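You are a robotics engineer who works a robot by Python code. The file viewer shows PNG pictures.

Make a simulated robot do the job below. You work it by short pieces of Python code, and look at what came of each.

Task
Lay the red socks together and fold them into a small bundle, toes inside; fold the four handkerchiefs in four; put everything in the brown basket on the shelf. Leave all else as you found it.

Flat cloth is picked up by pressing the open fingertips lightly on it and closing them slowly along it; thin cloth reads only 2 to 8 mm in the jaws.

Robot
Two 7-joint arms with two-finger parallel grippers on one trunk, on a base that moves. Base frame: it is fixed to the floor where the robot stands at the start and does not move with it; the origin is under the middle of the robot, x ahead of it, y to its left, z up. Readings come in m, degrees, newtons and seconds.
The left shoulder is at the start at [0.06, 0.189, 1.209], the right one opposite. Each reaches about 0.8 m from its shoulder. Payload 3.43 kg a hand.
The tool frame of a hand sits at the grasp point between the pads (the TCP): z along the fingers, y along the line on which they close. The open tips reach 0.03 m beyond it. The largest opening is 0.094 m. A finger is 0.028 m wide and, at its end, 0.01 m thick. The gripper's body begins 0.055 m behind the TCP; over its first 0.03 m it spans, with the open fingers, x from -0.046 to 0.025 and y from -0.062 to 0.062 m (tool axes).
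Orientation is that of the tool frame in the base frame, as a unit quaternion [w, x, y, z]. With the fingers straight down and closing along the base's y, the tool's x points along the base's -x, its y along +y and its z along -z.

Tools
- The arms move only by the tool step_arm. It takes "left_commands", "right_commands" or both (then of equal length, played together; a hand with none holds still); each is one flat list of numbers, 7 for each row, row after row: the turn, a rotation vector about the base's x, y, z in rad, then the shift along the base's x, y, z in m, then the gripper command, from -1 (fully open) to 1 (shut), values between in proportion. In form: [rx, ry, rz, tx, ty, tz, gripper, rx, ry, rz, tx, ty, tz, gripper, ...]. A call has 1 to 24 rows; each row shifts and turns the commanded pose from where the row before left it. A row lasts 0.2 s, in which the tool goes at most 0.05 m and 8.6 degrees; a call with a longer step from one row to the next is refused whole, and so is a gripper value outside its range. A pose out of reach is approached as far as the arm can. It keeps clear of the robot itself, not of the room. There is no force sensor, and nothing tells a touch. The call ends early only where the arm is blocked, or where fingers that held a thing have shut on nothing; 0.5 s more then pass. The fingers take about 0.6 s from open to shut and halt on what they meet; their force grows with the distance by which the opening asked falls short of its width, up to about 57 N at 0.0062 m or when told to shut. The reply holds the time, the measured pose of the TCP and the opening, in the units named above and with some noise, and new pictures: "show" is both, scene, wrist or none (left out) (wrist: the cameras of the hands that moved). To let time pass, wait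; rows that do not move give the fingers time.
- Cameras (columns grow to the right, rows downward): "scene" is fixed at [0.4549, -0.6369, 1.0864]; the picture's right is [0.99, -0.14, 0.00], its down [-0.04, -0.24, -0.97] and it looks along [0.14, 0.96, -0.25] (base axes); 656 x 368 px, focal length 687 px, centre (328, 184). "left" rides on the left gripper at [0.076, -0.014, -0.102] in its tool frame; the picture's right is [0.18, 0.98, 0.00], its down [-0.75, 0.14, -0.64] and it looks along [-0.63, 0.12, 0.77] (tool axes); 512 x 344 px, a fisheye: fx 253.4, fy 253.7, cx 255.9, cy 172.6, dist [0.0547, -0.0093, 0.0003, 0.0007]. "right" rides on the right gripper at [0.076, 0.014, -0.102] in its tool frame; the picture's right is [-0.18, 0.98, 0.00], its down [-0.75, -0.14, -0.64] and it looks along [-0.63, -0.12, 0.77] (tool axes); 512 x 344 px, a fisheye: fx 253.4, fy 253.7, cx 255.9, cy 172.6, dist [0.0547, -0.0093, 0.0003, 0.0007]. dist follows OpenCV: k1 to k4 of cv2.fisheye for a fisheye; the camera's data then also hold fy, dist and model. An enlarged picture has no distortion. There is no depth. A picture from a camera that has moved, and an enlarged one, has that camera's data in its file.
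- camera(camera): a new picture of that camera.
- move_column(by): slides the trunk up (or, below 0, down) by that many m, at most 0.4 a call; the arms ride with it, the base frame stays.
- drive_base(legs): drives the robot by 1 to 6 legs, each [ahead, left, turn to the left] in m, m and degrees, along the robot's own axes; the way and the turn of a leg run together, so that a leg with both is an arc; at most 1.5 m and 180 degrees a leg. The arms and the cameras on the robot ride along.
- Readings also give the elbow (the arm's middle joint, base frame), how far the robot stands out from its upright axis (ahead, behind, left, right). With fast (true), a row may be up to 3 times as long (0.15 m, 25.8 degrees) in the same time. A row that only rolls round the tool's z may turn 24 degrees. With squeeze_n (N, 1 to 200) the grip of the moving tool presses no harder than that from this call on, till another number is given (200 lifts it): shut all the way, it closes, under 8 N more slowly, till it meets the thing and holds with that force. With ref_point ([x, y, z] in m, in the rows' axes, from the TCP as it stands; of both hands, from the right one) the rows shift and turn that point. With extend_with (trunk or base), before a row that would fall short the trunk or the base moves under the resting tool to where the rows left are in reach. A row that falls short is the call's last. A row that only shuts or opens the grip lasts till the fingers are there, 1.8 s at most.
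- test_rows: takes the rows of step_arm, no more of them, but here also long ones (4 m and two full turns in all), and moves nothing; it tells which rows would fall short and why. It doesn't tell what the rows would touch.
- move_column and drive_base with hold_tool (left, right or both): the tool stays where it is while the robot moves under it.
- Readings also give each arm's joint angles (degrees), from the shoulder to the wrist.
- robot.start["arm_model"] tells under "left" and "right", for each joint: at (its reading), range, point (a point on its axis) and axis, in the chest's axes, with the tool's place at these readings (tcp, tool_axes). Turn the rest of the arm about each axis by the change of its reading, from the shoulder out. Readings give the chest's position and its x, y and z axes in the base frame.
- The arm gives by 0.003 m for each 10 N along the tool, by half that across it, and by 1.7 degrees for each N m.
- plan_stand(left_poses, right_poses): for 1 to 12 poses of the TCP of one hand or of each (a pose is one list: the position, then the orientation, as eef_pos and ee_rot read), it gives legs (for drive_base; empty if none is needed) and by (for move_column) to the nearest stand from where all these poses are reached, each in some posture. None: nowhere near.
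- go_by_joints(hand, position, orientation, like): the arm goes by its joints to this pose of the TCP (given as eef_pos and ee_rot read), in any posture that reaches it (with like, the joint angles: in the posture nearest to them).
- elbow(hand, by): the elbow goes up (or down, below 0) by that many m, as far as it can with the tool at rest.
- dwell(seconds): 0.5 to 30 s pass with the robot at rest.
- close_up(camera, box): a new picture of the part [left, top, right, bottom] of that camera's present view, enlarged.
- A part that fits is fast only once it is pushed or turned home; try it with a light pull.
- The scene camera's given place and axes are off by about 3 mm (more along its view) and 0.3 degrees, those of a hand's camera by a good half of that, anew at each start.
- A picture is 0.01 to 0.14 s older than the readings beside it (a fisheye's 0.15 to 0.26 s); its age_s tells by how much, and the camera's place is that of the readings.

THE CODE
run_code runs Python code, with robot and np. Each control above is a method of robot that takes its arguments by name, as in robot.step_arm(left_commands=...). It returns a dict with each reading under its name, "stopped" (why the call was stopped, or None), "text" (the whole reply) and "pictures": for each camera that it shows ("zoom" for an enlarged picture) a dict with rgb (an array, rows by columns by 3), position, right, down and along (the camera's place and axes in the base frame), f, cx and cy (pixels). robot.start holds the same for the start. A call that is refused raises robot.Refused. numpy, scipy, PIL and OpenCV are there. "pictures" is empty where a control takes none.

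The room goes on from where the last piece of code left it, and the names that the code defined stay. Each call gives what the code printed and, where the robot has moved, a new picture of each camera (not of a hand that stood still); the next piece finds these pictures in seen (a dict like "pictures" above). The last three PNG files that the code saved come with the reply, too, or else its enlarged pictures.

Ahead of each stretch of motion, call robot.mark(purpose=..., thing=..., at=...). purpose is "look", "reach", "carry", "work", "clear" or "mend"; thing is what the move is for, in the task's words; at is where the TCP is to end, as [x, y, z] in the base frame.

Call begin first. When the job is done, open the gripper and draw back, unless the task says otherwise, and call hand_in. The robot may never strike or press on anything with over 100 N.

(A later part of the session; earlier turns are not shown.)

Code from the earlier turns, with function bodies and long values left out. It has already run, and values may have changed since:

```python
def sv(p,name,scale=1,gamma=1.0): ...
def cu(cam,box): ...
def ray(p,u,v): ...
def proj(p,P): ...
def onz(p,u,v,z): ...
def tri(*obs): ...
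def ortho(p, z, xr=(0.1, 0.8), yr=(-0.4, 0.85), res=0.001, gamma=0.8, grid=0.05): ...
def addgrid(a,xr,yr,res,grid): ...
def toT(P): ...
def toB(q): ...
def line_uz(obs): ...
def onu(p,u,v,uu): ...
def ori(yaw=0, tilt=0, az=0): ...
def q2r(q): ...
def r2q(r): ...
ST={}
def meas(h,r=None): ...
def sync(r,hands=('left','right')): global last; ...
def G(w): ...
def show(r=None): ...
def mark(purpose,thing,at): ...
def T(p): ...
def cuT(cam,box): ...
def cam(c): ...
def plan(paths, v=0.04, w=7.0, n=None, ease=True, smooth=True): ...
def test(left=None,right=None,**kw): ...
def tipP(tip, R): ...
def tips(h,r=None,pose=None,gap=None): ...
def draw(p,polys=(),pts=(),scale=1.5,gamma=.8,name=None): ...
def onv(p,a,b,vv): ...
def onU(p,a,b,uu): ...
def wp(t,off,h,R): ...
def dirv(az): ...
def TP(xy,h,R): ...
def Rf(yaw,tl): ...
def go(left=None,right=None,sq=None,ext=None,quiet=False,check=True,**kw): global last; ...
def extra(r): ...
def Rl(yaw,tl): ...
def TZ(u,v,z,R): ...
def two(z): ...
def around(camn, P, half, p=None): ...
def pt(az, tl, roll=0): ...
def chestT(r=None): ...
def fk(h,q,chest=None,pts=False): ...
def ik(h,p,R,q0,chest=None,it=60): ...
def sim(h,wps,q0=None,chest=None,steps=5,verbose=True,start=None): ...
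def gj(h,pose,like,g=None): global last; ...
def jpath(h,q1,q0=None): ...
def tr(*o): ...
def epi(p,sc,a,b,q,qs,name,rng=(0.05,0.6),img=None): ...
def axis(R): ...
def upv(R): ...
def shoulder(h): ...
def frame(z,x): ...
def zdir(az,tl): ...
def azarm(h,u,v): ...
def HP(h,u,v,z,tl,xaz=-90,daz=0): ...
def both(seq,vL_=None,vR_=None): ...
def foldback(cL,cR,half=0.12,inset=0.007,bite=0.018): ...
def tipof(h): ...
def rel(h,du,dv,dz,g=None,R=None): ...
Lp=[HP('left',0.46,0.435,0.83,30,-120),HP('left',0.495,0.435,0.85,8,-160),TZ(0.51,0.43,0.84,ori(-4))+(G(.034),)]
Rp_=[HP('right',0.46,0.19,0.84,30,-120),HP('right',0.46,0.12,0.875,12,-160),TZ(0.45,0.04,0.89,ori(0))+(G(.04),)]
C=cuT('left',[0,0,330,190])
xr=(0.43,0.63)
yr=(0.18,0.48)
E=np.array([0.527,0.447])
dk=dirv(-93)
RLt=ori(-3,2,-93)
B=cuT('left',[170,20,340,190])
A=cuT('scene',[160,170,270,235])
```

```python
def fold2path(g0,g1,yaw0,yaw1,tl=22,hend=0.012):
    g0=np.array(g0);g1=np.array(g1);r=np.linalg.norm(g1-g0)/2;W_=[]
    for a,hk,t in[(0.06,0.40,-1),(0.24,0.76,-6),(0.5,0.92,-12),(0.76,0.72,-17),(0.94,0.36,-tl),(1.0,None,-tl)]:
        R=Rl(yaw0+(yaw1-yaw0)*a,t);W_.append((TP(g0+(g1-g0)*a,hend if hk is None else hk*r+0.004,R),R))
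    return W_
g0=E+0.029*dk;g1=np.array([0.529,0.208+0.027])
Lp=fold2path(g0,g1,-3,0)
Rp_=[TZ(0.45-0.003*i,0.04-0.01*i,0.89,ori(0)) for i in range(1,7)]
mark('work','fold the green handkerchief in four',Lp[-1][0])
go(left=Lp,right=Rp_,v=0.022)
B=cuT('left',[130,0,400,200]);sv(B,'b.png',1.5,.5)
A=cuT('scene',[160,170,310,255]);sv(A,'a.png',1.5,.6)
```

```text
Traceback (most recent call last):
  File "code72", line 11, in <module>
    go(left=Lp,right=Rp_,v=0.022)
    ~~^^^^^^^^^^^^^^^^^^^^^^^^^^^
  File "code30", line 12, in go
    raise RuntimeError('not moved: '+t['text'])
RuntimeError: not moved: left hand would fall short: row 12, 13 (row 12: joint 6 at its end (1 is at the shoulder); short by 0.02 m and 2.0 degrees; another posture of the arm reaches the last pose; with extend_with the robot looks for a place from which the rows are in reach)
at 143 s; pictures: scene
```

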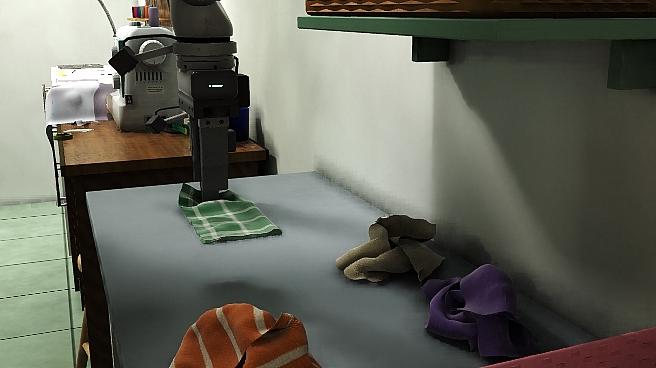

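```python
def fold2path(g0,g1,yaw0,yaw1,tl=22,hend=0.012):
    g0=np.array(g0);g1=np.array(g1);r=np.linalg.norm(g1-g0)/2;W_=[]
    for a,hk,t in[(0.06,0.40,-0.05),(0.24,0.76,-0.3),(0.5,0.92,-0.6),(0.76,0.72,-0.85),(0.94,0.36,-1),(1.0,None,-1)]:
        R=Rl(yaw0+(yaw1-yaw0)*a,t*tl);W_.append((TP(g0+(g1-g0)*a,hend if hk is None else hk*r+0.004,R),R))
    return W_
Lp=fold2path(g0,g1,-3,0,tl=15)
Rp_=[TZ(0.45-0.003*i,0.04-0.007*i,0.89,ori(0)) for i in range(1,7)]
go(left=Lp,right=Rp_,v=0.022)
B=cuT('left',[130,0,400,200]);sv(B,'b.png',1.5,.5)
A=cuT('scene',[160,170,310,255]);sv(A,'a.png',1.5,.6)
```

```text
left T [0.5293 0.2251 0.8003] err [ 0.3 -2.1  0.3] rot err 0.2 gap 0.0022 J [-40.6, 95.2, -8.8, 49.6, -13.9, 54.6, 49.7] elb [0.366 0.312 1.17 ]
right T [ 0.4322 -0.0017  0.9199] err [ 0.2  0.3 -0.1] rot err 0.2 gap 0.0398 J [24.8, 26.2, 42.6, 95.4, 0.0, 15.7, -25.2] elb [0.333 0.045 1.377]
t 147.1 stopped None chest [0.0667 0.3298 1.2094]
at 147 s; pictures: scene, right, left, b.png, a.png
```

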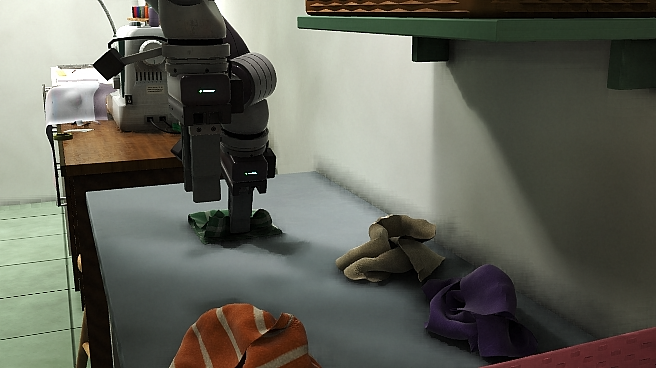

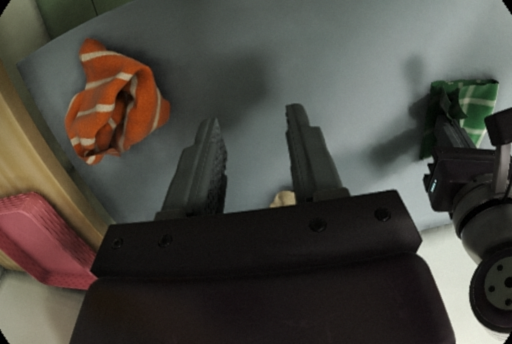

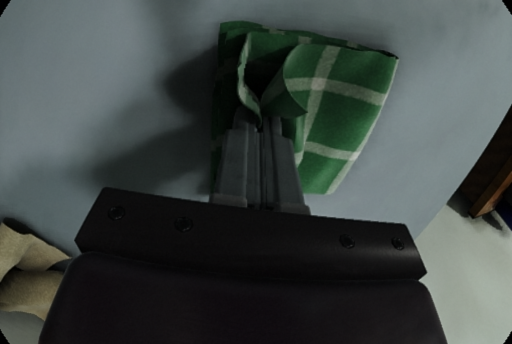

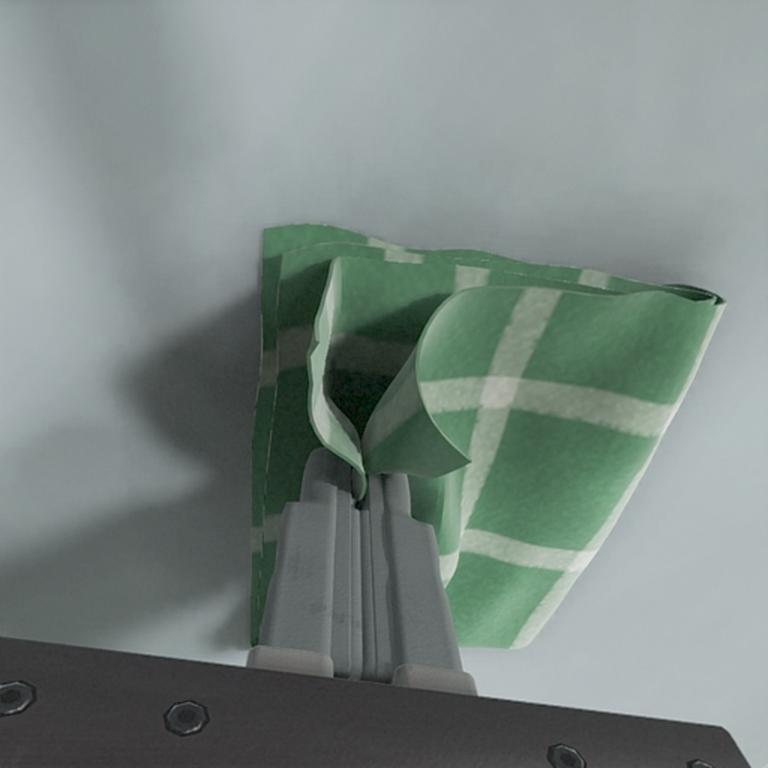

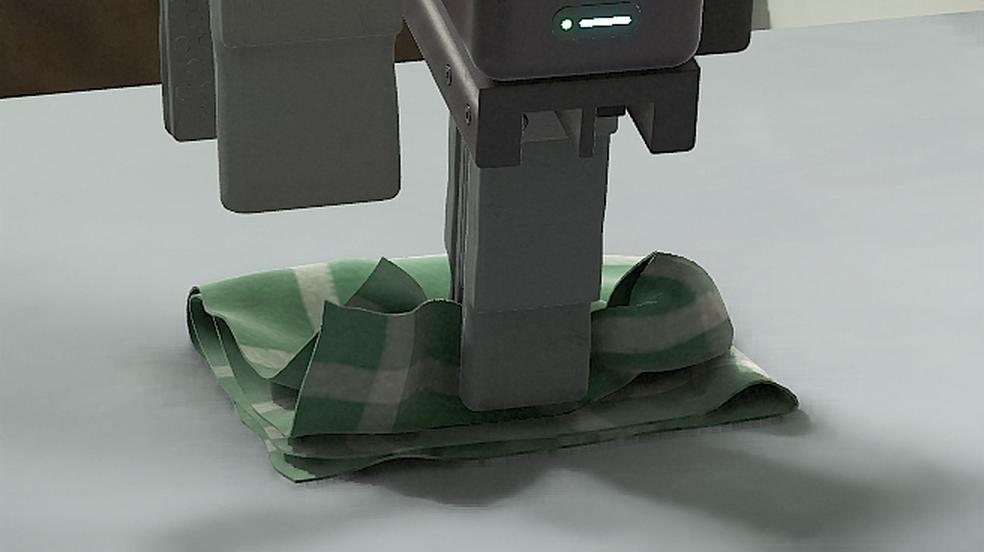

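```python
def rel2path(g1,e,yaw,tl0):
    R1_=Rl(yaw,-tl0*0.6);R2_=Rl(yaw,-2)
    return [(TP(g1+0.004*e,0.011,R1_),R1_,G(.006)),(TP(g1+0.013*e,0.012,R2_),R2_,G(.026)),(TP(g1+0.045*e,0.012,R2_),R2_,G(.026)),(TP(g1+0.04*e,0.06,ori(yaw)),ori(yaw))]
mark('clear','green handkerchief',[0.50,0.48,0.90])
go(left=rel2path(g1,dirv(-90),0,15)+[TZ(0.50,0.33,0.87,ori(0)),TZ(0.48,0.47,0.88,ori(0))+(G(.04),)],n=[1,3,3,2,3,3.5])
C=cuT('left',[0,0,250,190]);A=cuT('scene',[160,180,310,255]);sv(A,'a.png',1.5,.6)
xr=(0.43,0.63);yr=(0.16,0.38)
sv(ortho(C,.768,xr,yr,0.0003,gamma=.6,grid=.02),'b.png')
```

```text
left T [0.4805 0.4679 0.9108] err [ 0.5 -2.1  0.8] rot err 0.3 gap 0.0382 J [-8.2, 46.6, 11.1, 110.3, -0.5, 12.1, 9.2] elb [0.39  0.481 1.375]
right T [ 0.432  -0.0014  0.92  ] err [0.  0.6 0. ] rot err 0.2 gap 0.0398 J [24.9, 26.3, 42.6, 95.3, 0.1, 15.7, -25.4] elb [0.333 0.045 1.377]
t 151.6 stopped None chest [0.0666 0.3307 1.2094]
at 152 s; pictures: scene, left, a.png, b.png
```

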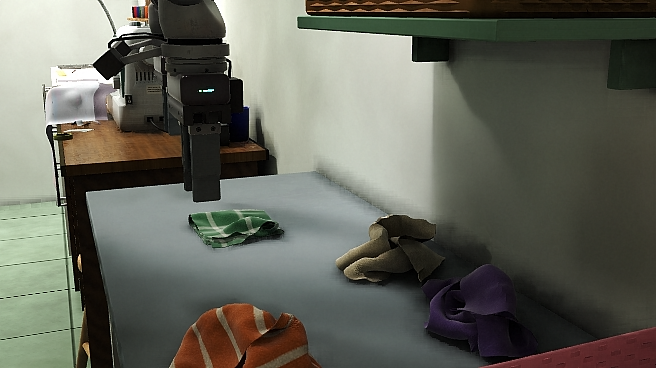

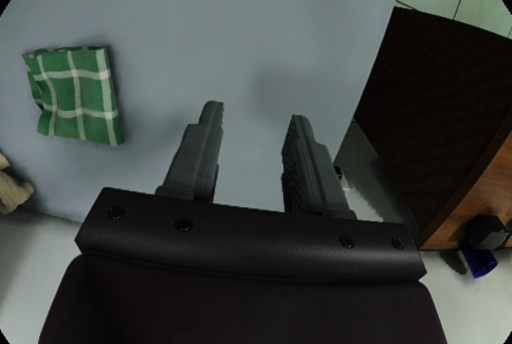

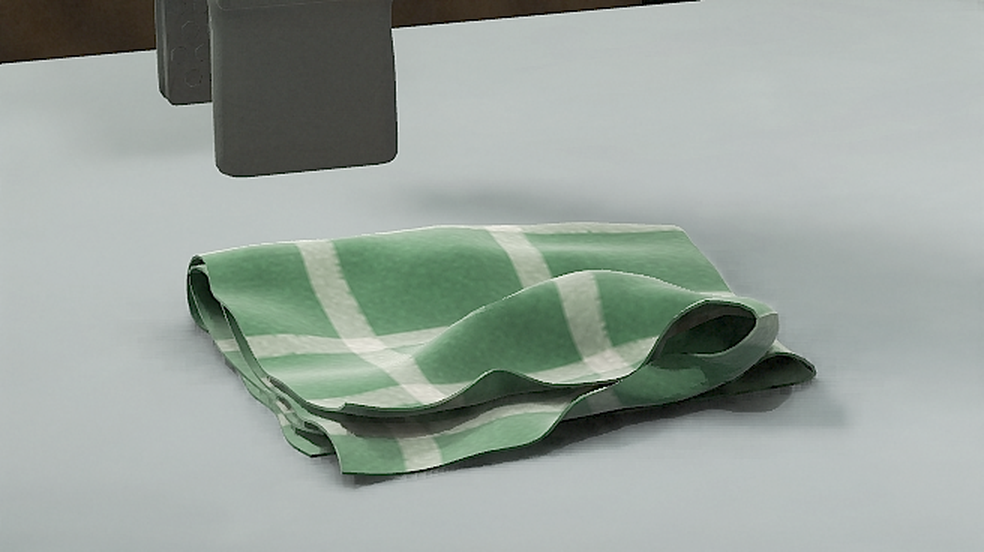

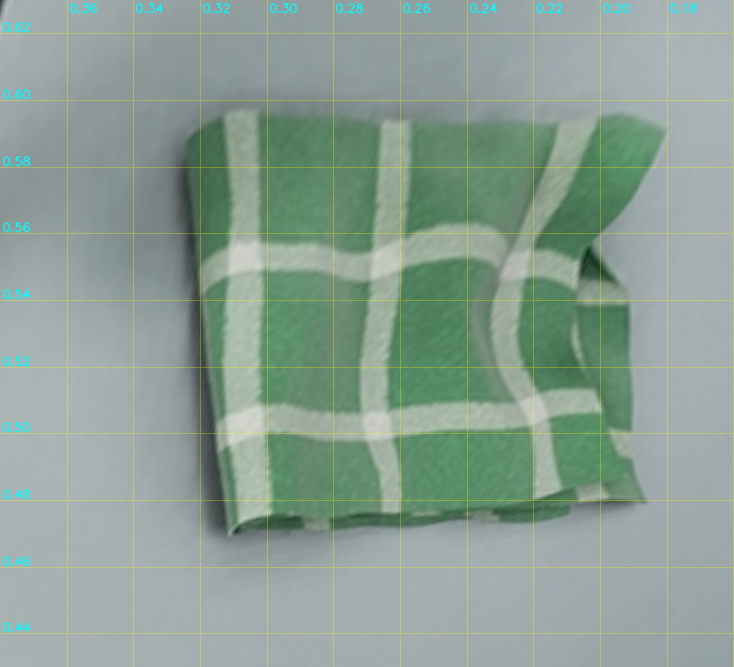

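```python
E=np.array([0.530,0.318]);dk=dirv(-96);RRt=ori(-6,4,-96)
mark('reach','folded green handkerchief',TP(E+0.011*dk,0.001,RRt))
go(right=[(TP([0.50,0.24],0.085,ori(-4)),ori(-4),G(.032)),(TP(E+0.011*dk,0.035,RRt),RRt),(TP(E+0.011*dk,0.0,RRt),)],n=[6,2.5,3.5])
B=cuT('right',[160,20,340,190]);sv(B,'b.png',1.5,.5)
```

```text
left T [0.4801 0.4688 0.9108] err [ 0.1 -1.2  0.8] rot err 0.3 gap 0.0382 J [-8.3, 46.7, 11.1, 110.3, -1.0, 12.1, 9.6] elb [0.39  0.481 1.374]
right T [0.5287 0.3109 0.7914] err [-0.4  1.7  2.5] rot err 0.3 gap 0.0338 J [-24.4, 64.8, 30.9, 59.5, -7.8, 27.0, 37.0] elb [0.395 0.265 1.227]
t 154.5 stopped None chest [0.0659 0.3319 1.2098]
at 155 s; pictures: scene, right, b.png
```

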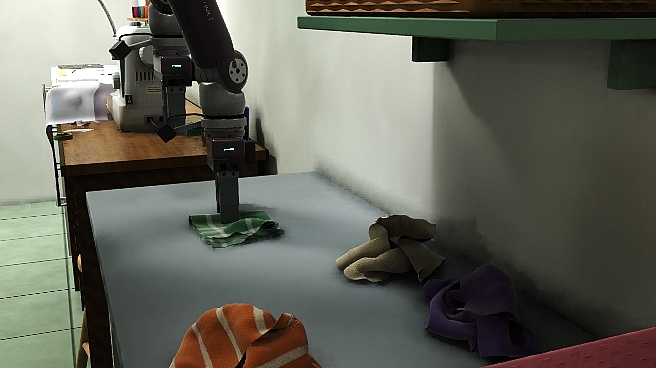

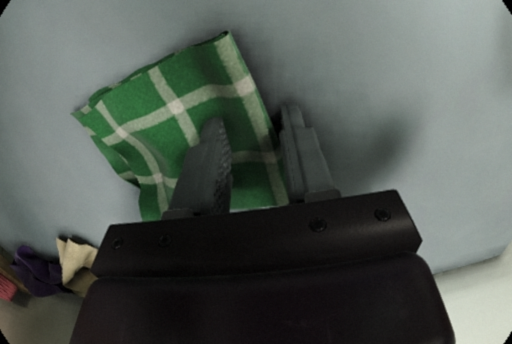

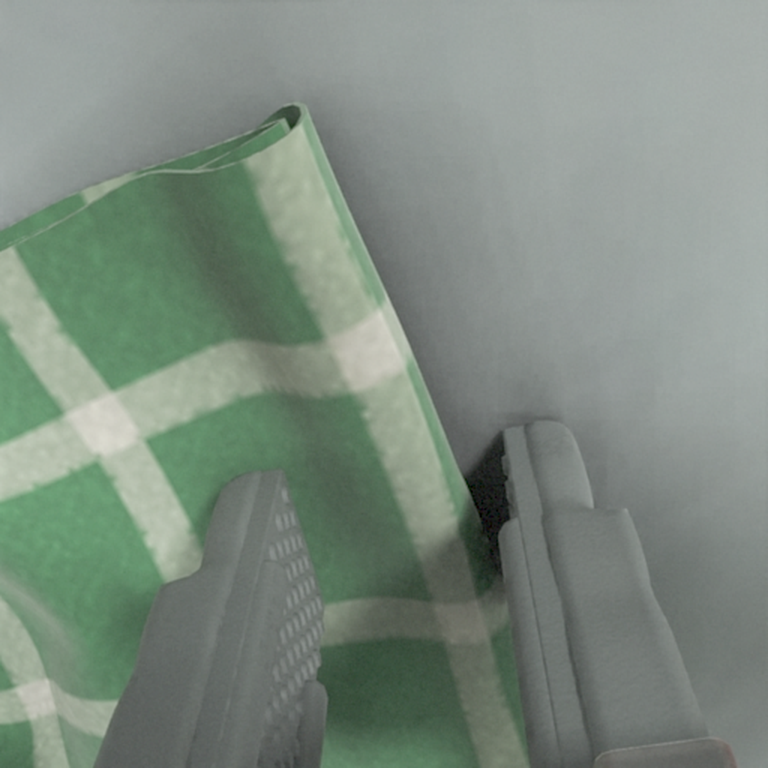

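```python
go(right=[(TP(E+0.024*dk,-0.0008,RRt),None,G(.006)),(TP(E+0.0255*dk,0.001,RRt),None,1),(TP(E+0.0265*dk,0.004,RRt),None,1)],n=[6,1,2],ease=False,smooth=False)
B=cuT('right',[160,20,340,190]);sv(B,'b.png',1.5,.5)
mark('carry','folded green handkerchief',[0.66,-0.10,1.12])
Rv=ori(-6)
go(right=[(TP(E+0.04*dk,0.05,Rv),Rv),(TP(E+0.085*dk,0.135,Rv),Rv)],v=0.025)
A=cuT('scene',[150,110,320,255]);sv(A,'a.png',1.5,.6)
C=cuT('left',[0,30,200,200]);sv(C,'c.png',1.5,.6)
```

```text
left T [0.4811 0.4689 0.9104] err [ 1.1 -1.1  0.4] rot err 0.3 gap 0.0382 J [-8.3, 46.6, 11.1, 110.3, -1.0, 12.1, 9.6] elb [0.39  0.481 1.374]
right T [0.5276 0.2934 0.7935] err [ 0.2 -0.3  0.6] rot err 0.2 gap 0.0088 J [-22.3, 62.8, 32.2, 61.6, -8.0, 25.4, 35.4] elb [0.398 0.255 1.234]
t 157.3 stopped None chest [0.0672 0.3321 1.2094]
left T [0.4811 0.4686 0.9104] err [ 1.1 -1.4  0.4] rot err 0.3 gap 0.0382 J [-8.3, 46.6, 11.1, 110.3, -1.0, 12.1, 9.6] elb [0.39  0.481 1.374]
right T [0.5216 0.2336 0.9241] err [0.5 0.1 0.1] rot err 0.3 gap 0.0085 J [-13.2, 35.7, 35.5, 82.4, -0.4, 26.3, 19.2] elb [0.372 0.2   1.357]
t 159.2 stopped None chest [0.0671 0.3318 1.2094]
at 159 s; pictures: scene, right, b.png, a.png, c.png
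```

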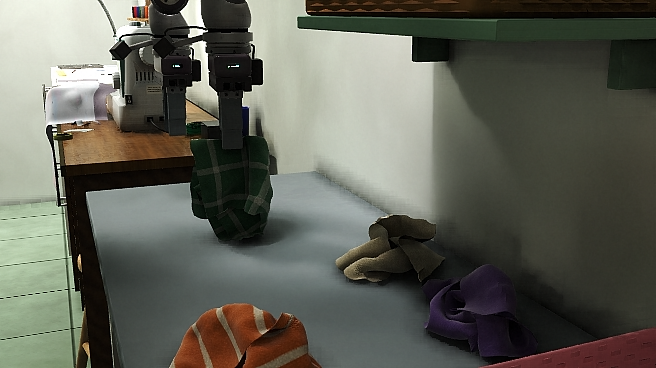

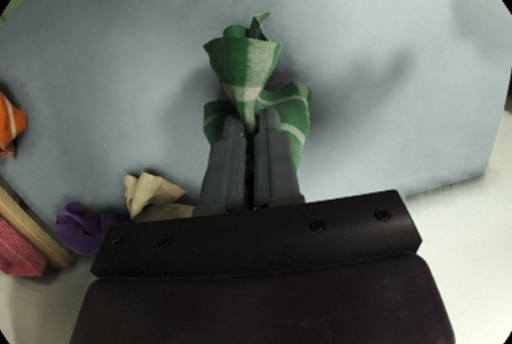

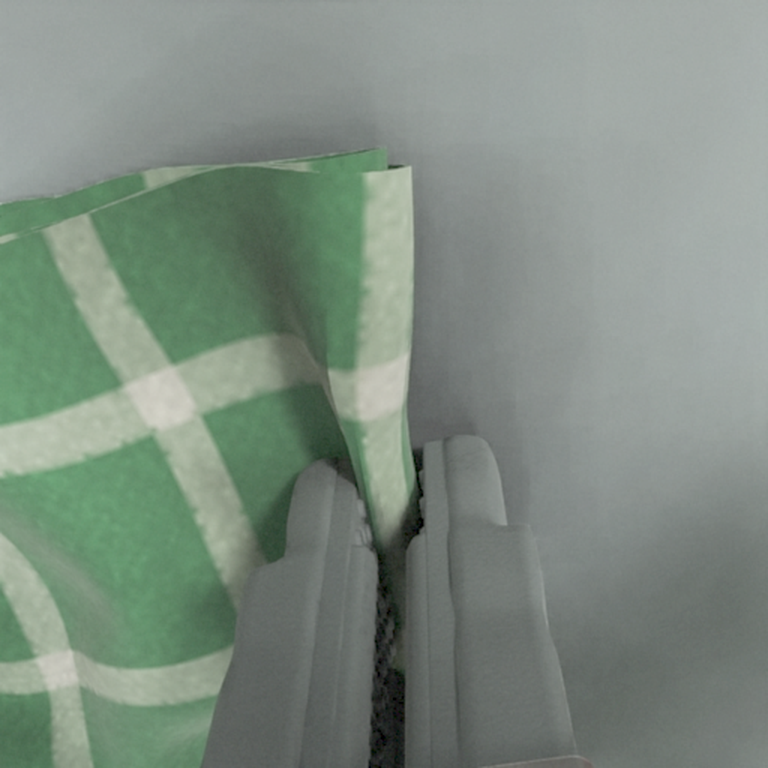

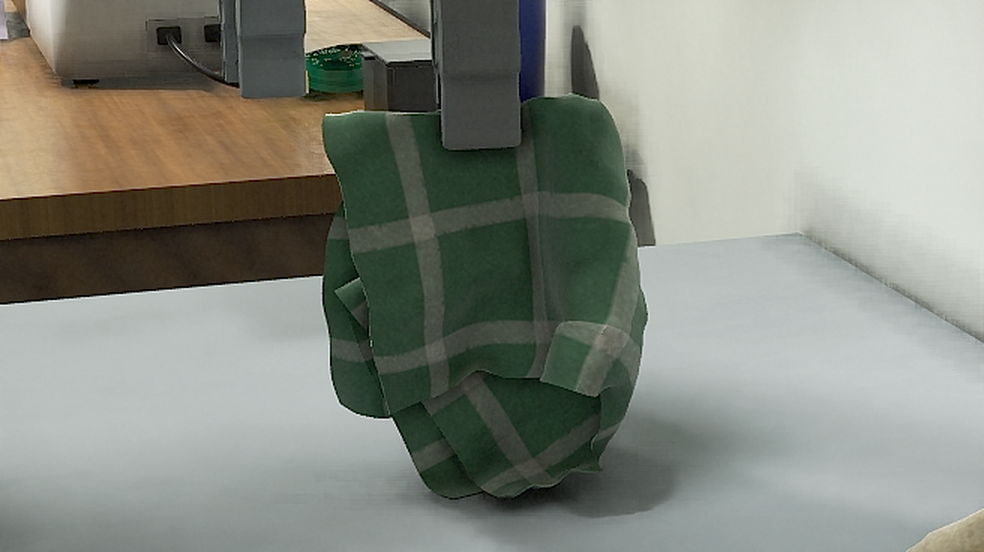

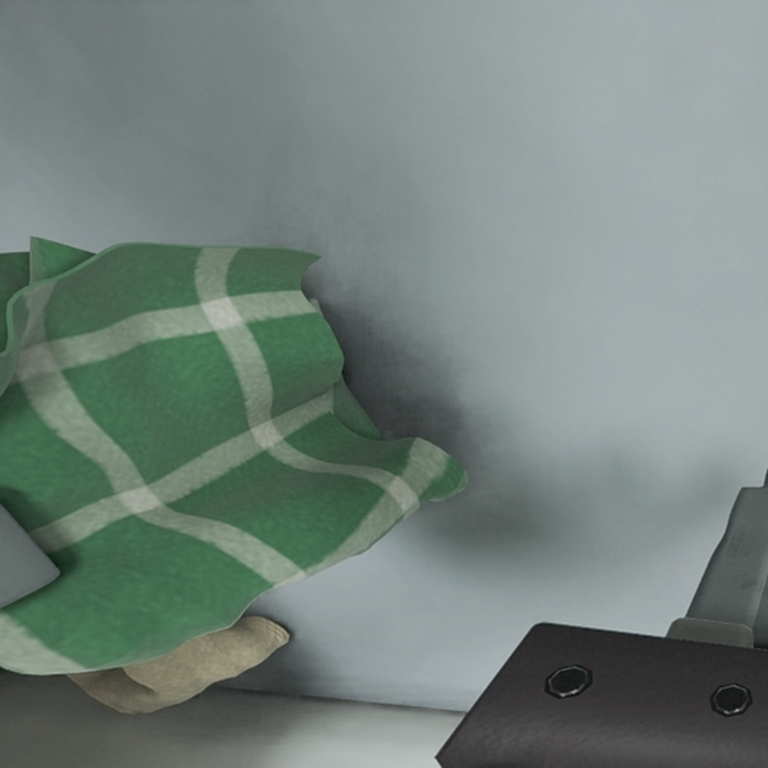

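```python
A=cuT('scene',[175,130,290,250]);sv(A,'a.png',1.8,.5);GS=A
B=cuT('right',[175,0,345,150]);sv(B,'b.png',1.8,.55);GR=B
C=cuT('left',[0,20,120,170]);sv(C,'c.png',1.5,.6)
```

```text
at 160 s; pictures: a.png, b.png, c.png
```

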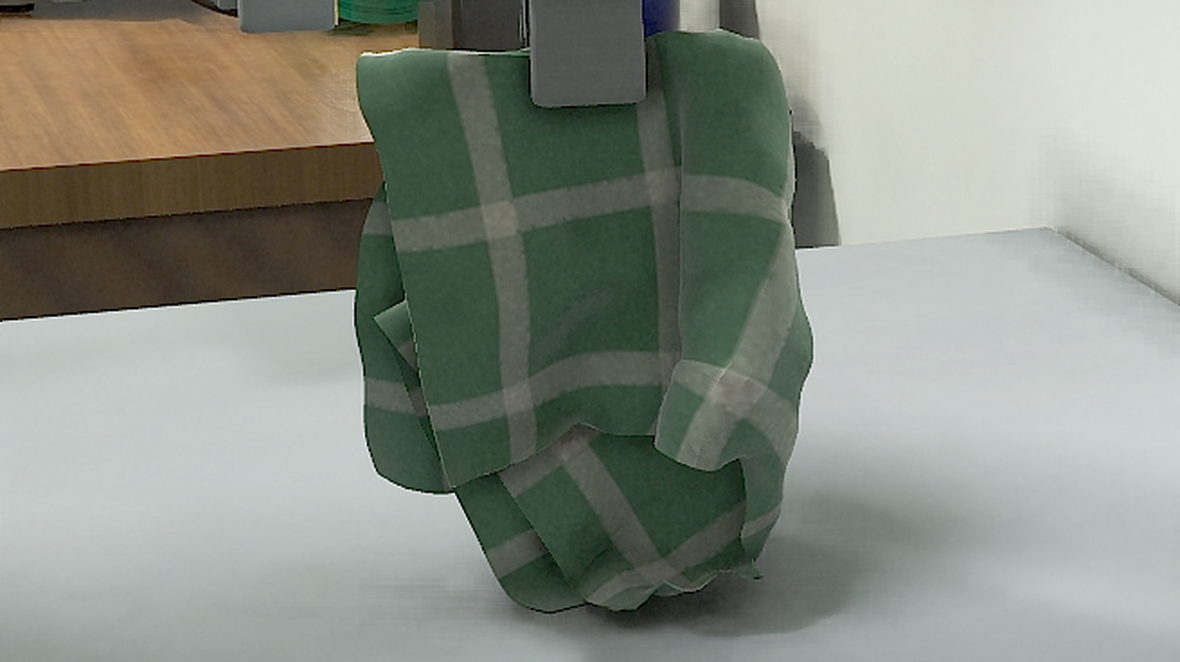

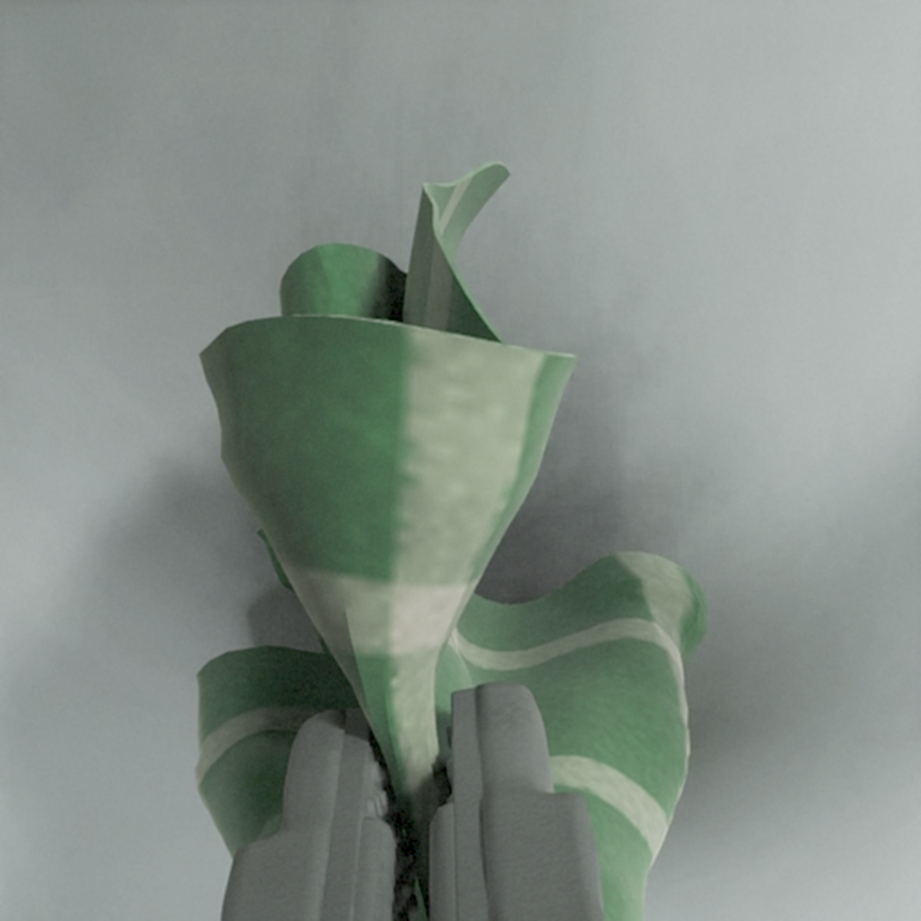

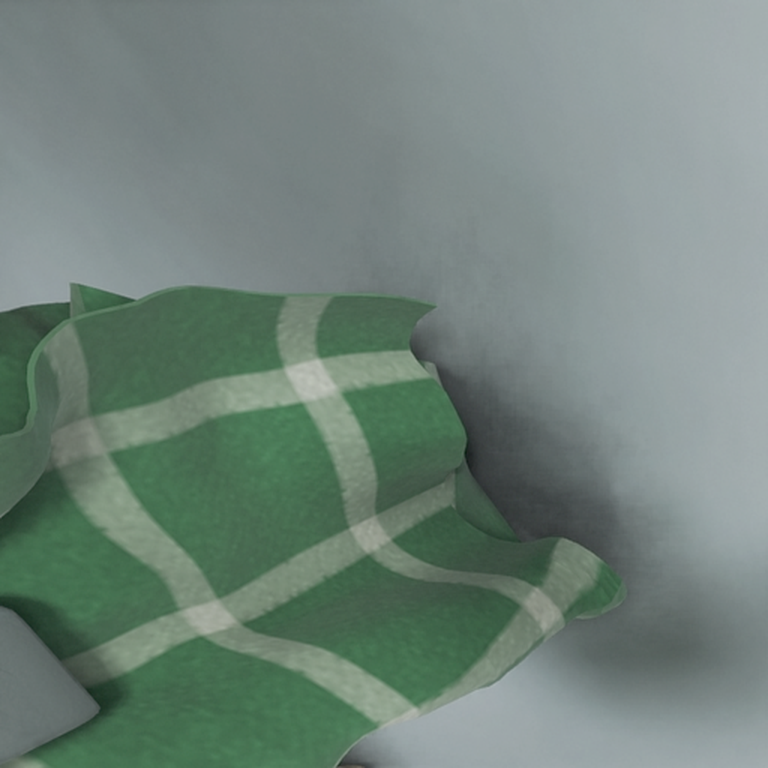

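```python
def ptarm(h,u,v,z,tl,roll=0,daz=0): return TZ(u,v,z,pt(azarm(h,u,v)+daz,tl,roll))
Rp_=[TZ(0.53,0.26,0.95,ori(-6)),TZ(0.545,0.30,1.00,ori(-6,3,20)),TZ(0.55,0.32,1.02,ori(-6,5,20))]
Lp=[ptarm('left',0.455,0.46,0.885,15,8),ptarm('left',0.44,0.42,0.895,42,3),ptarm('left',0.435,0.385,0.905,66)]
sim('left',Lp);sim('right',Rp_)
mark('mend','green handkerchief',[0.47,0.35,0.92])
go(left=Lp,right=Rp_,v=0.03,sq=200)
A=cuT('scene',[170,45,310,180]);sv(A,'a.png',1.6,.5);GS=A
B=cuT('right',[175,0,365,150]);sv(B,'b.png',1.6,.55);GR=B
C=cuT('left',[150,20,350,200]);sv(C,'c.png',1.6,.6);GL=C
```

```text
left [0.447 0.461 0.914] q [-10.  36.  25. 121.  -0. -17.   8.] err 0.0002 wrist [0.395 0.471 1.112] elb [0.372 0.475 1.384]
left [0.421 0.426 0.917] q [-18.  38.  43. 125.   0. -68.   3.] err 0.0000 wrist [0.29  0.468 1.07 ] elb [0.372 0.441 1.328]
left [0.41  0.396 0.917] q [ -23.   49.   57.  111.    0. -104.    0.] err 0.0000 wrist [0.238 0.471 1.001] elb [0.366 0.415 1.235]
right [0.53 0.26 0.98] q [-16.  31.  31.  83.  -0.  35.  22.] err 0.0002 wrist [0.53  0.26  1.185] elb [0.354 0.209 1.387]
right [0.544 0.299 1.03 ] q [-21.  28.  28.  81.  -0.  40.  27.] err 0.0000 wrist [0.533 0.296 1.235] elb [0.337 0.222 1.409]
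right [0.548 0.319 1.05 ] q [-23.  27.  26.  80.  -0.  41.  29.] err 0.0000 wrist [0.531 0.313 1.254] elb [0.329 0.228 1.417]
Traceback (most recent call last):
  File "code78", line 7, in <module>
    go(left=Lp,right=Rp_,v=0.03,sq=200)
    ~~^^^^^^^^^^^^^^^^^^^^^^^^^^^^^^^^^
  File "code30", line 12, in go
    raise RuntimeError('not moved: '+t['text'])
RuntimeError: not moved: left hand would fall short: row 10, 11, 12 (row 10: the arm would meet the robot's body; short by 0.008 m and 6.0 degrees; the last pose is in reach with the trunk moved by 0.05 m; with extend_with the robot looks for a place from which the rows are in reach)
at 160 s; pictures: scene
```

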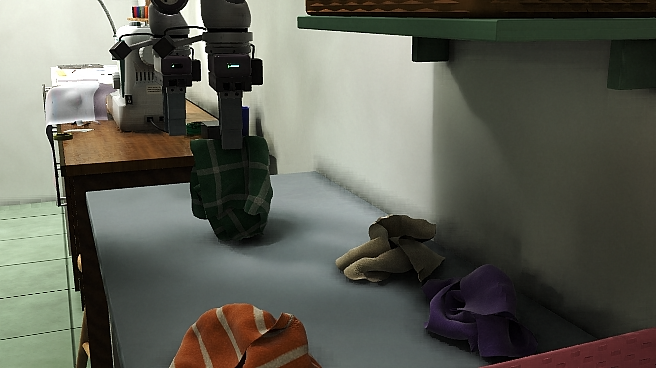

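```python
Rp_=[TZ(0.535,0.25,0.95,ori(-15)),TZ(0.555,0.28,1.00,ori(-28,4,20)),TZ(0.57,0.30,1.02,ori(-38,6,20))]
Lp=[ptarm('left',0.47,0.46,0.885,18,5),ptarm('left',0.475,0.44,0.895,42,0,-10),ptarm('left',0.48,0.42,0.90,62,0,-28)]
sim('left',Lp);sim('right',Rp_)
go(left=Lp,right=Rp_,v=0.03,sq=200)
A=cuT('scene',[170,45,310,180]);sv(A,'a.png',1.6,.5);GS=A
B=cuT('right',[175,0,365,150]);sv(B,'b.png',1.6,.55);GR=B
C=cuT('left',[150,20,350,200]);sv(C,'c.png',1.6,.6);GL=C
```

```text
left [0.461 0.462 0.914] q [-10.  38.  23. 121.  -0. -21.   5.] err 0.0002 wrist [0.398 0.472 1.108] elb [0.376 0.476 1.38 ]
left [0.457 0.448 0.917] q [ -5.  40.  36. 124. -13. -61.  -7.] err 0.0000 wrist [0.33  0.501 1.07 ] elb [0.39  0.496 1.336]
left [0.461 0.438 0.914] q [ 12.  51.  40. 112. -49. -76. -19.] err 0.0000 wrist [0.33  0.564 1.01 ] elb [0.401 0.579 1.273]
right [0.535 0.25  0.98 ] q [-15.  32.  31.  82.  -0.  35.  30.] err 0.0002 wrist [0.535 0.25  1.185] elb [0.357 0.203 1.386]
right [0.553 0.279 1.03 ] q [-18.  28.  28.  81.   0.  39.  45.] err 0.0000 wrist [0.54  0.274 1.234] elb [0.34  0.211 1.409]
right [0.567 0.299 1.05 ] q [-20.  29.  26.  78.   0.  41.  57.] err 0.0001 wrist [0.547 0.292 1.254] elb [0.338 0.218 1.412]
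left T [0.462  0.4373 0.9144] err [ 1.1 -1.1  0.3] rot err 0.5 gap 0.0382 J [11.5, 49.7, 41.6, 111.3, -48.0, -76.4, -18.9] elb [0.399 0.576 1.274]
right T [0.5675 0.2987 1.05  ] err [ 0.4 -0.3  0.2] rot err 0.4 gap 0.009 J [-19.4, 28.4, 25.8, 78.7, 0.5, 41.0, 56.7] elb [0.336 0.216 1.414]
t 163.9 stopped None chest [0.0669 0.3324 1.2094]
at 164 s; pictures: scene, right, left, a.png, b.png, c.png
```

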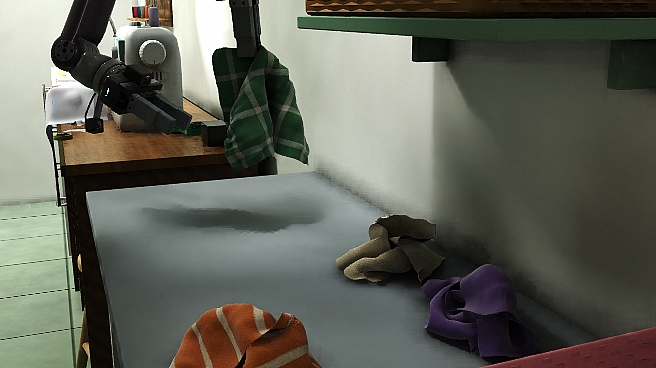

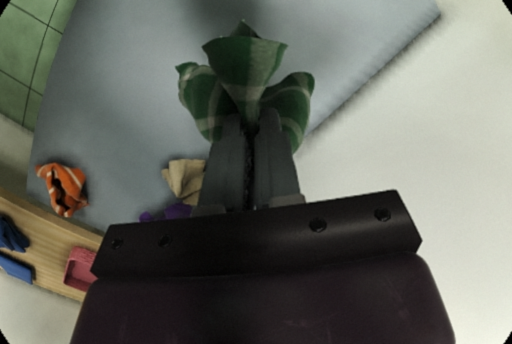

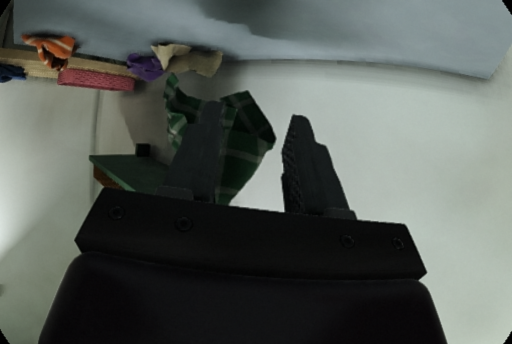

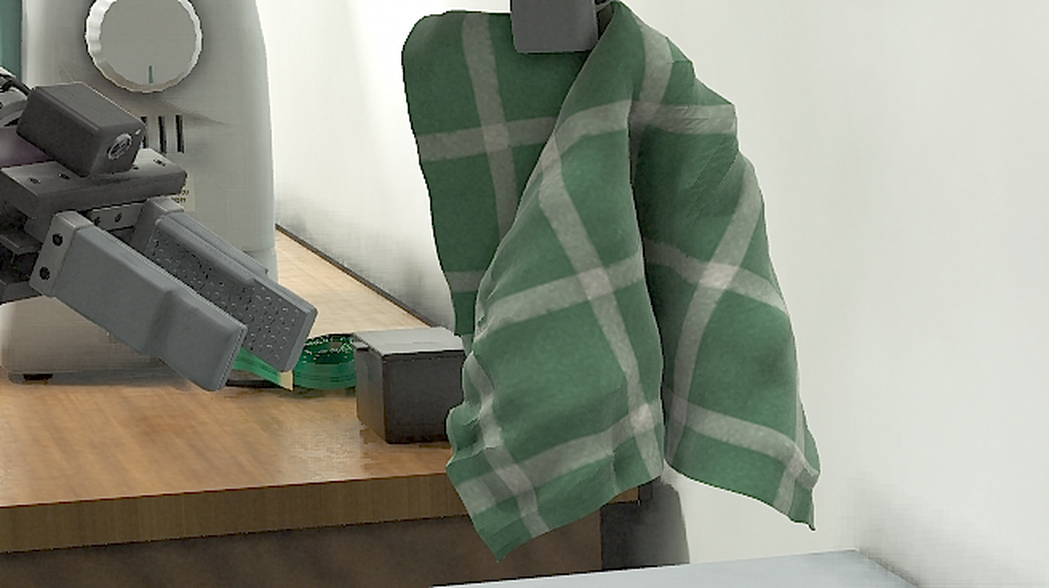

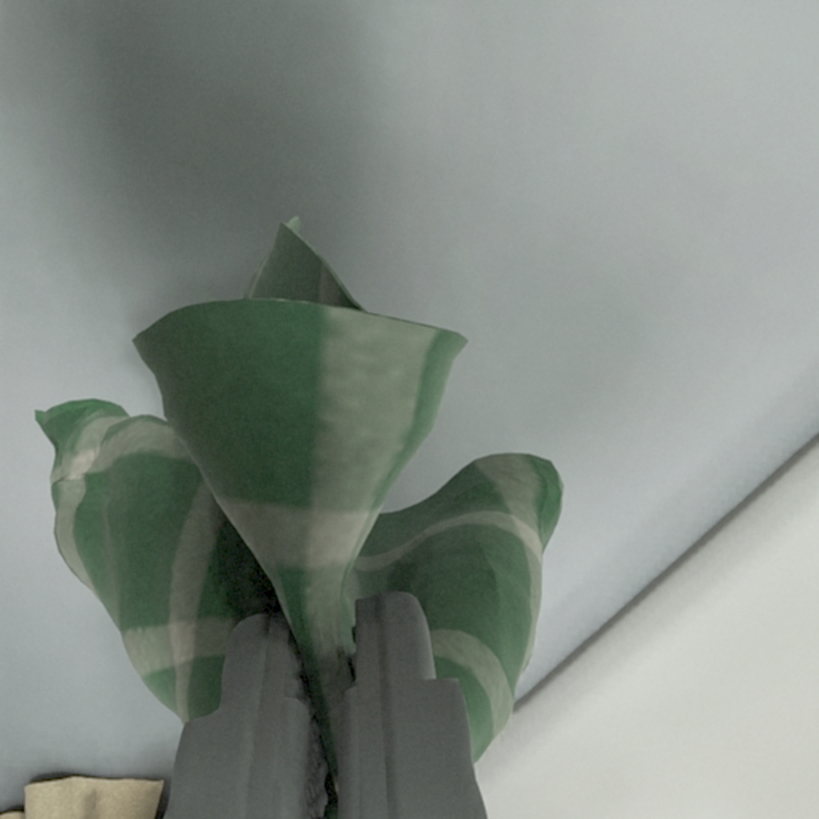

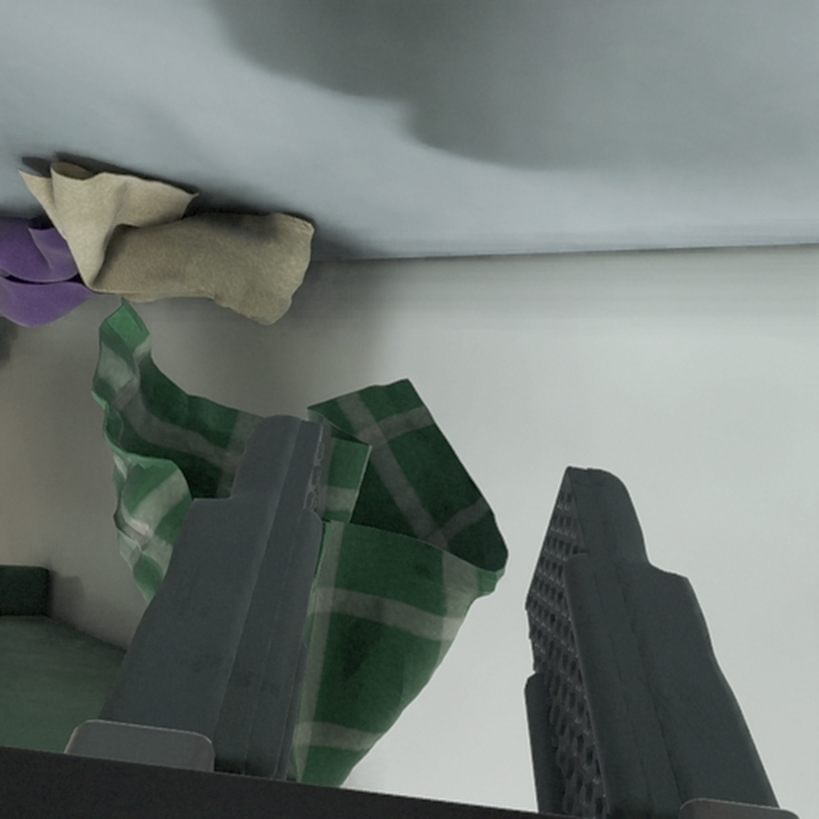

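```python
A=cuT('scene',[170,45,330,190]);sv(A,'a.png',1.6,.5);GS=A
B=cuT('right',[165,0,335,150]);sv(B,'b.png',1.8,.55);GR=B
C=cuT('left',[150,55,300,205]);sv(C,'c.png',1.8,.6);GL=C
```

```text
at 164 s; pictures: a.png, b.png, c.png
```

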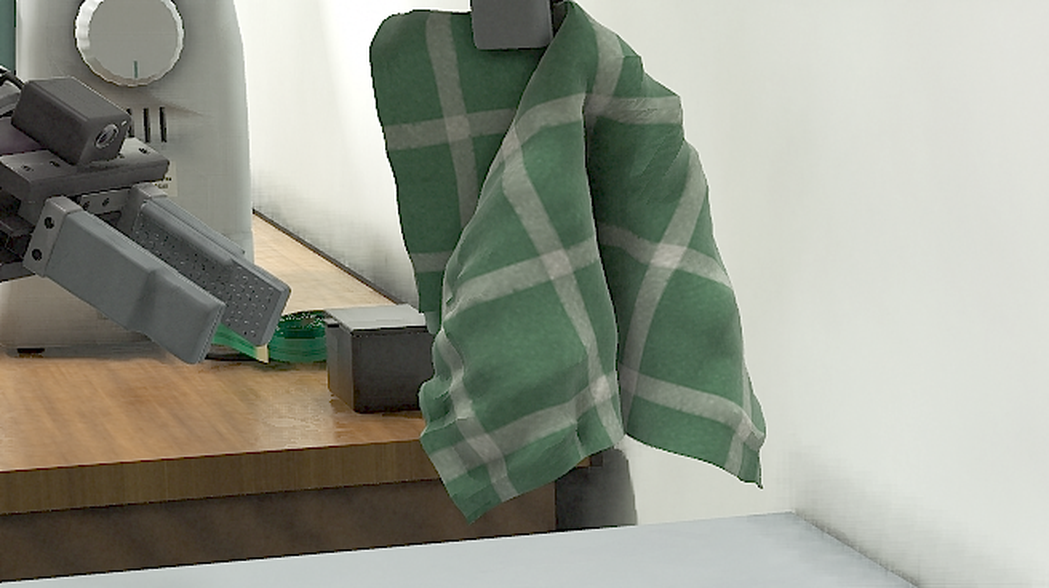

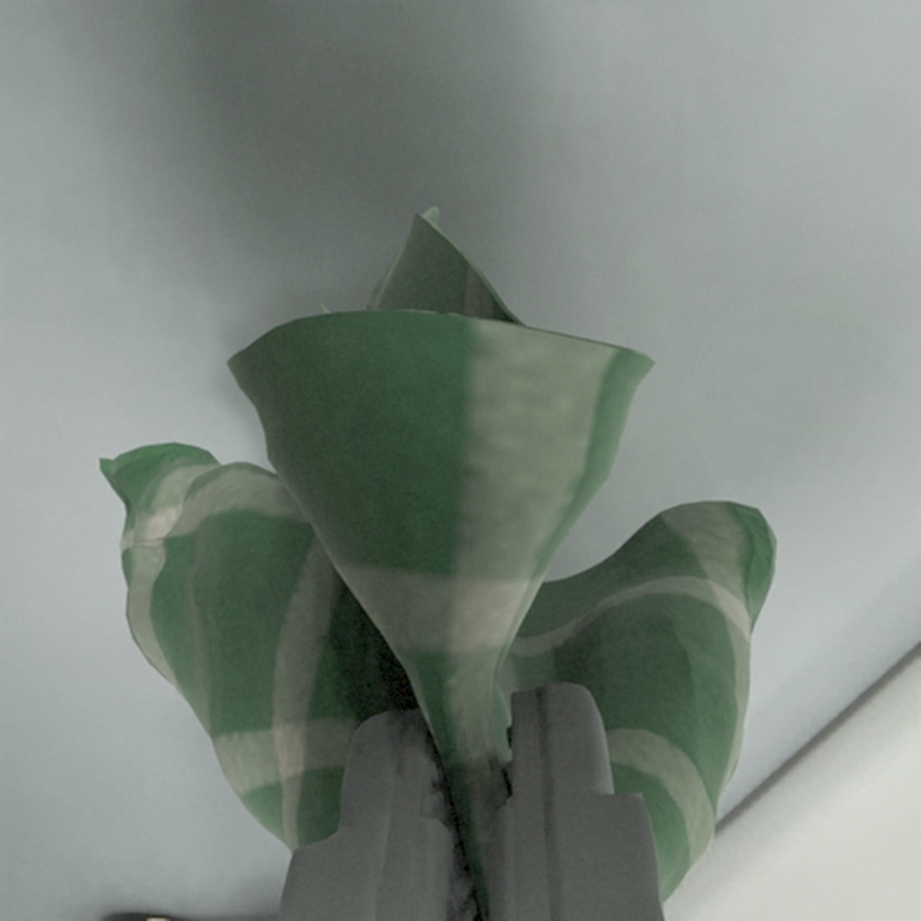

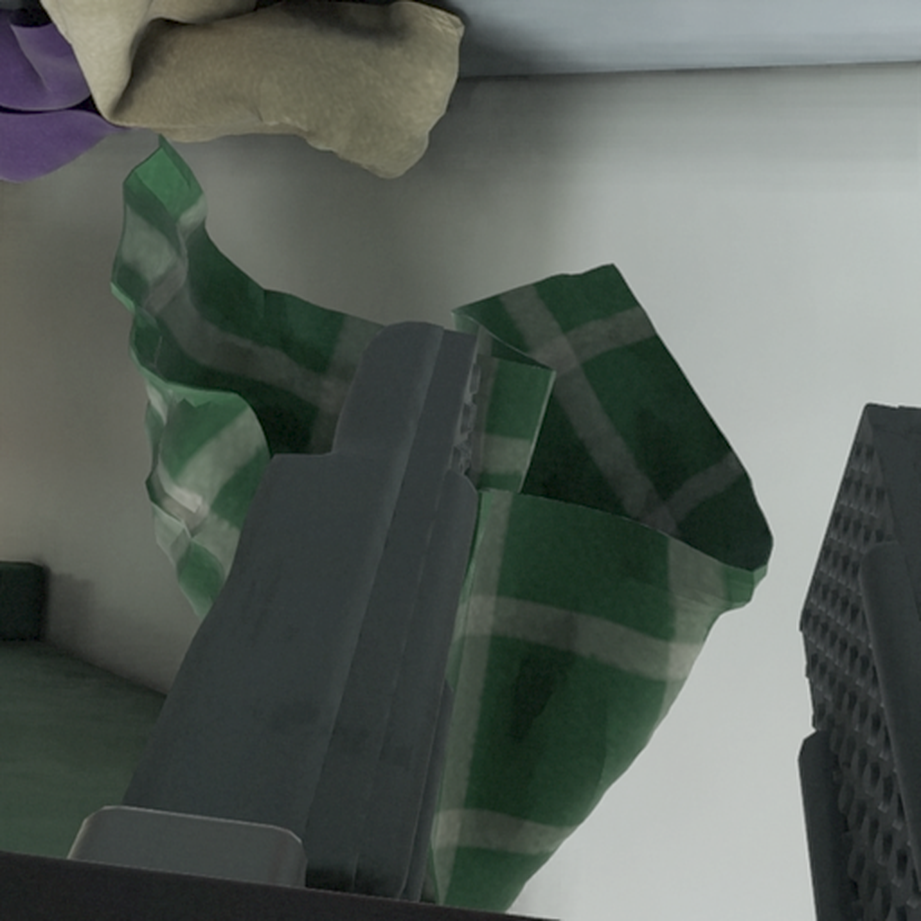

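```python
print('inner near',tr((GS,1.6,472,522),(GR,1.8,100,460),(GL,1.8,163,137)))
print('  edge up',tr((GS,1.6,420,440),(GL,1.8,113,285)),' other edge',tr((GS,1.6,510,497),(GL,1.8,203,222)),tr((GS,1.6,622,437),(GL,1.8,265,289)))
print('inner far',tr((GS,1.6,762,487),(GL,1.8,613,264)))
print('outer A',tr((GR,1.8,418,214),(GL,1.8,482,491)),'outer B',tr((GR,1.8,435,207),(GL,1.8,554,371)))
print('A bottom edge',tr((GR,1.8,775,540),(GL,1.8,765,570)))
```

```text
inner near (array([0.526 , 0.2421, 0.8531]), [0.0063, 0.0089, 0.0033])
  edge up (array([0.5165, 0.2505, 0.8833]), [0.0005, 0.0005])  other edge (array([0.5454, 0.234 , 0.8646]), [0.0017, 0.0017]) (array([0.58  , 0.2138, 0.8808]), [0.0054, 0.0054])
inner far (array([0.6507, 0.26  , 0.8528]), [0.0003, 0.0003])
outer A (array([0.5372, 0.3355, 0.9095]), [0.0013, 0.0013]) outer B (array([0.5436, 0.3387, 0.8871]), [0.004, 0.004])
A bottom edge (array([0.6259, 0.3399, 0.9202]), [0.0001, 0.0001])
at 164 s; pictures: none, as the robot has not moved
```

```python
C1=tr((GS,1.6,472,522),(GL,1.8,163,137))[0];print(C1)
Rm=pt(-30,72);tip=C1+0.011*upv(Rm)
Lp=[(tipP(tip-0.07*axis(Rm),Rm),Rm,G(.032)),(tipP(tip-0.025*axis(Rm),Rm),Rm,G(.03))]
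sim('left',Lp)
go(left=Lp,v=0.03)
C=cuT('left',[190,50,330,190]);draw(C,pts=[C1],name='c.png',gamma=.55,scale=1.6);GL=C
A=cuT('scene',[170,110,290,190]);draw(A,tips('left'),name='a.png',gamma=.5,scale=1.5);GS=A
B=cuT('right',[140,0,260,120]);draw(B,tips('left'),name='b.png',gamma=.55,scale=1.5);GR=B
```

```text
[0.5317 0.2396 0.853 ]
left [0.452 0.285 0.894] q [-41.  60.  43. 100.  11. -95.   4.] err 0.0001 wrist [0.283 0.383 0.958] elb [0.34  0.334 1.22 ]
left [0.489 0.264 0.88 ] q [-39.  63.  38.  93.   9. -87.   2.] err 0.0001 wrist [0.321 0.362 0.944] elb [0.35  0.337 1.214]
left T [0.4893 0.2621 0.8801] err [-0.  -1.9 -0.4] rot err 0.2 gap 0.0293 J [-39.5, 62.6, 40.1, 92.3, 9.4, -87.0, 2.3] elb [0.347 0.336 1.214]
right T [0.5677 0.2979 1.0501] err [ 0.6 -1.   0.3] rot err 0.5 gap 0.009 J [-19.4, 28.5, 25.7, 78.6, 0.5, 41.0, 56.7] elb [0.336 0.216 1.414]
t 167.3 stopped None chest [0.0666 0.3313 1.2094]
at 168 s; pictures: scene, left, c.png, a.png, b.png
```

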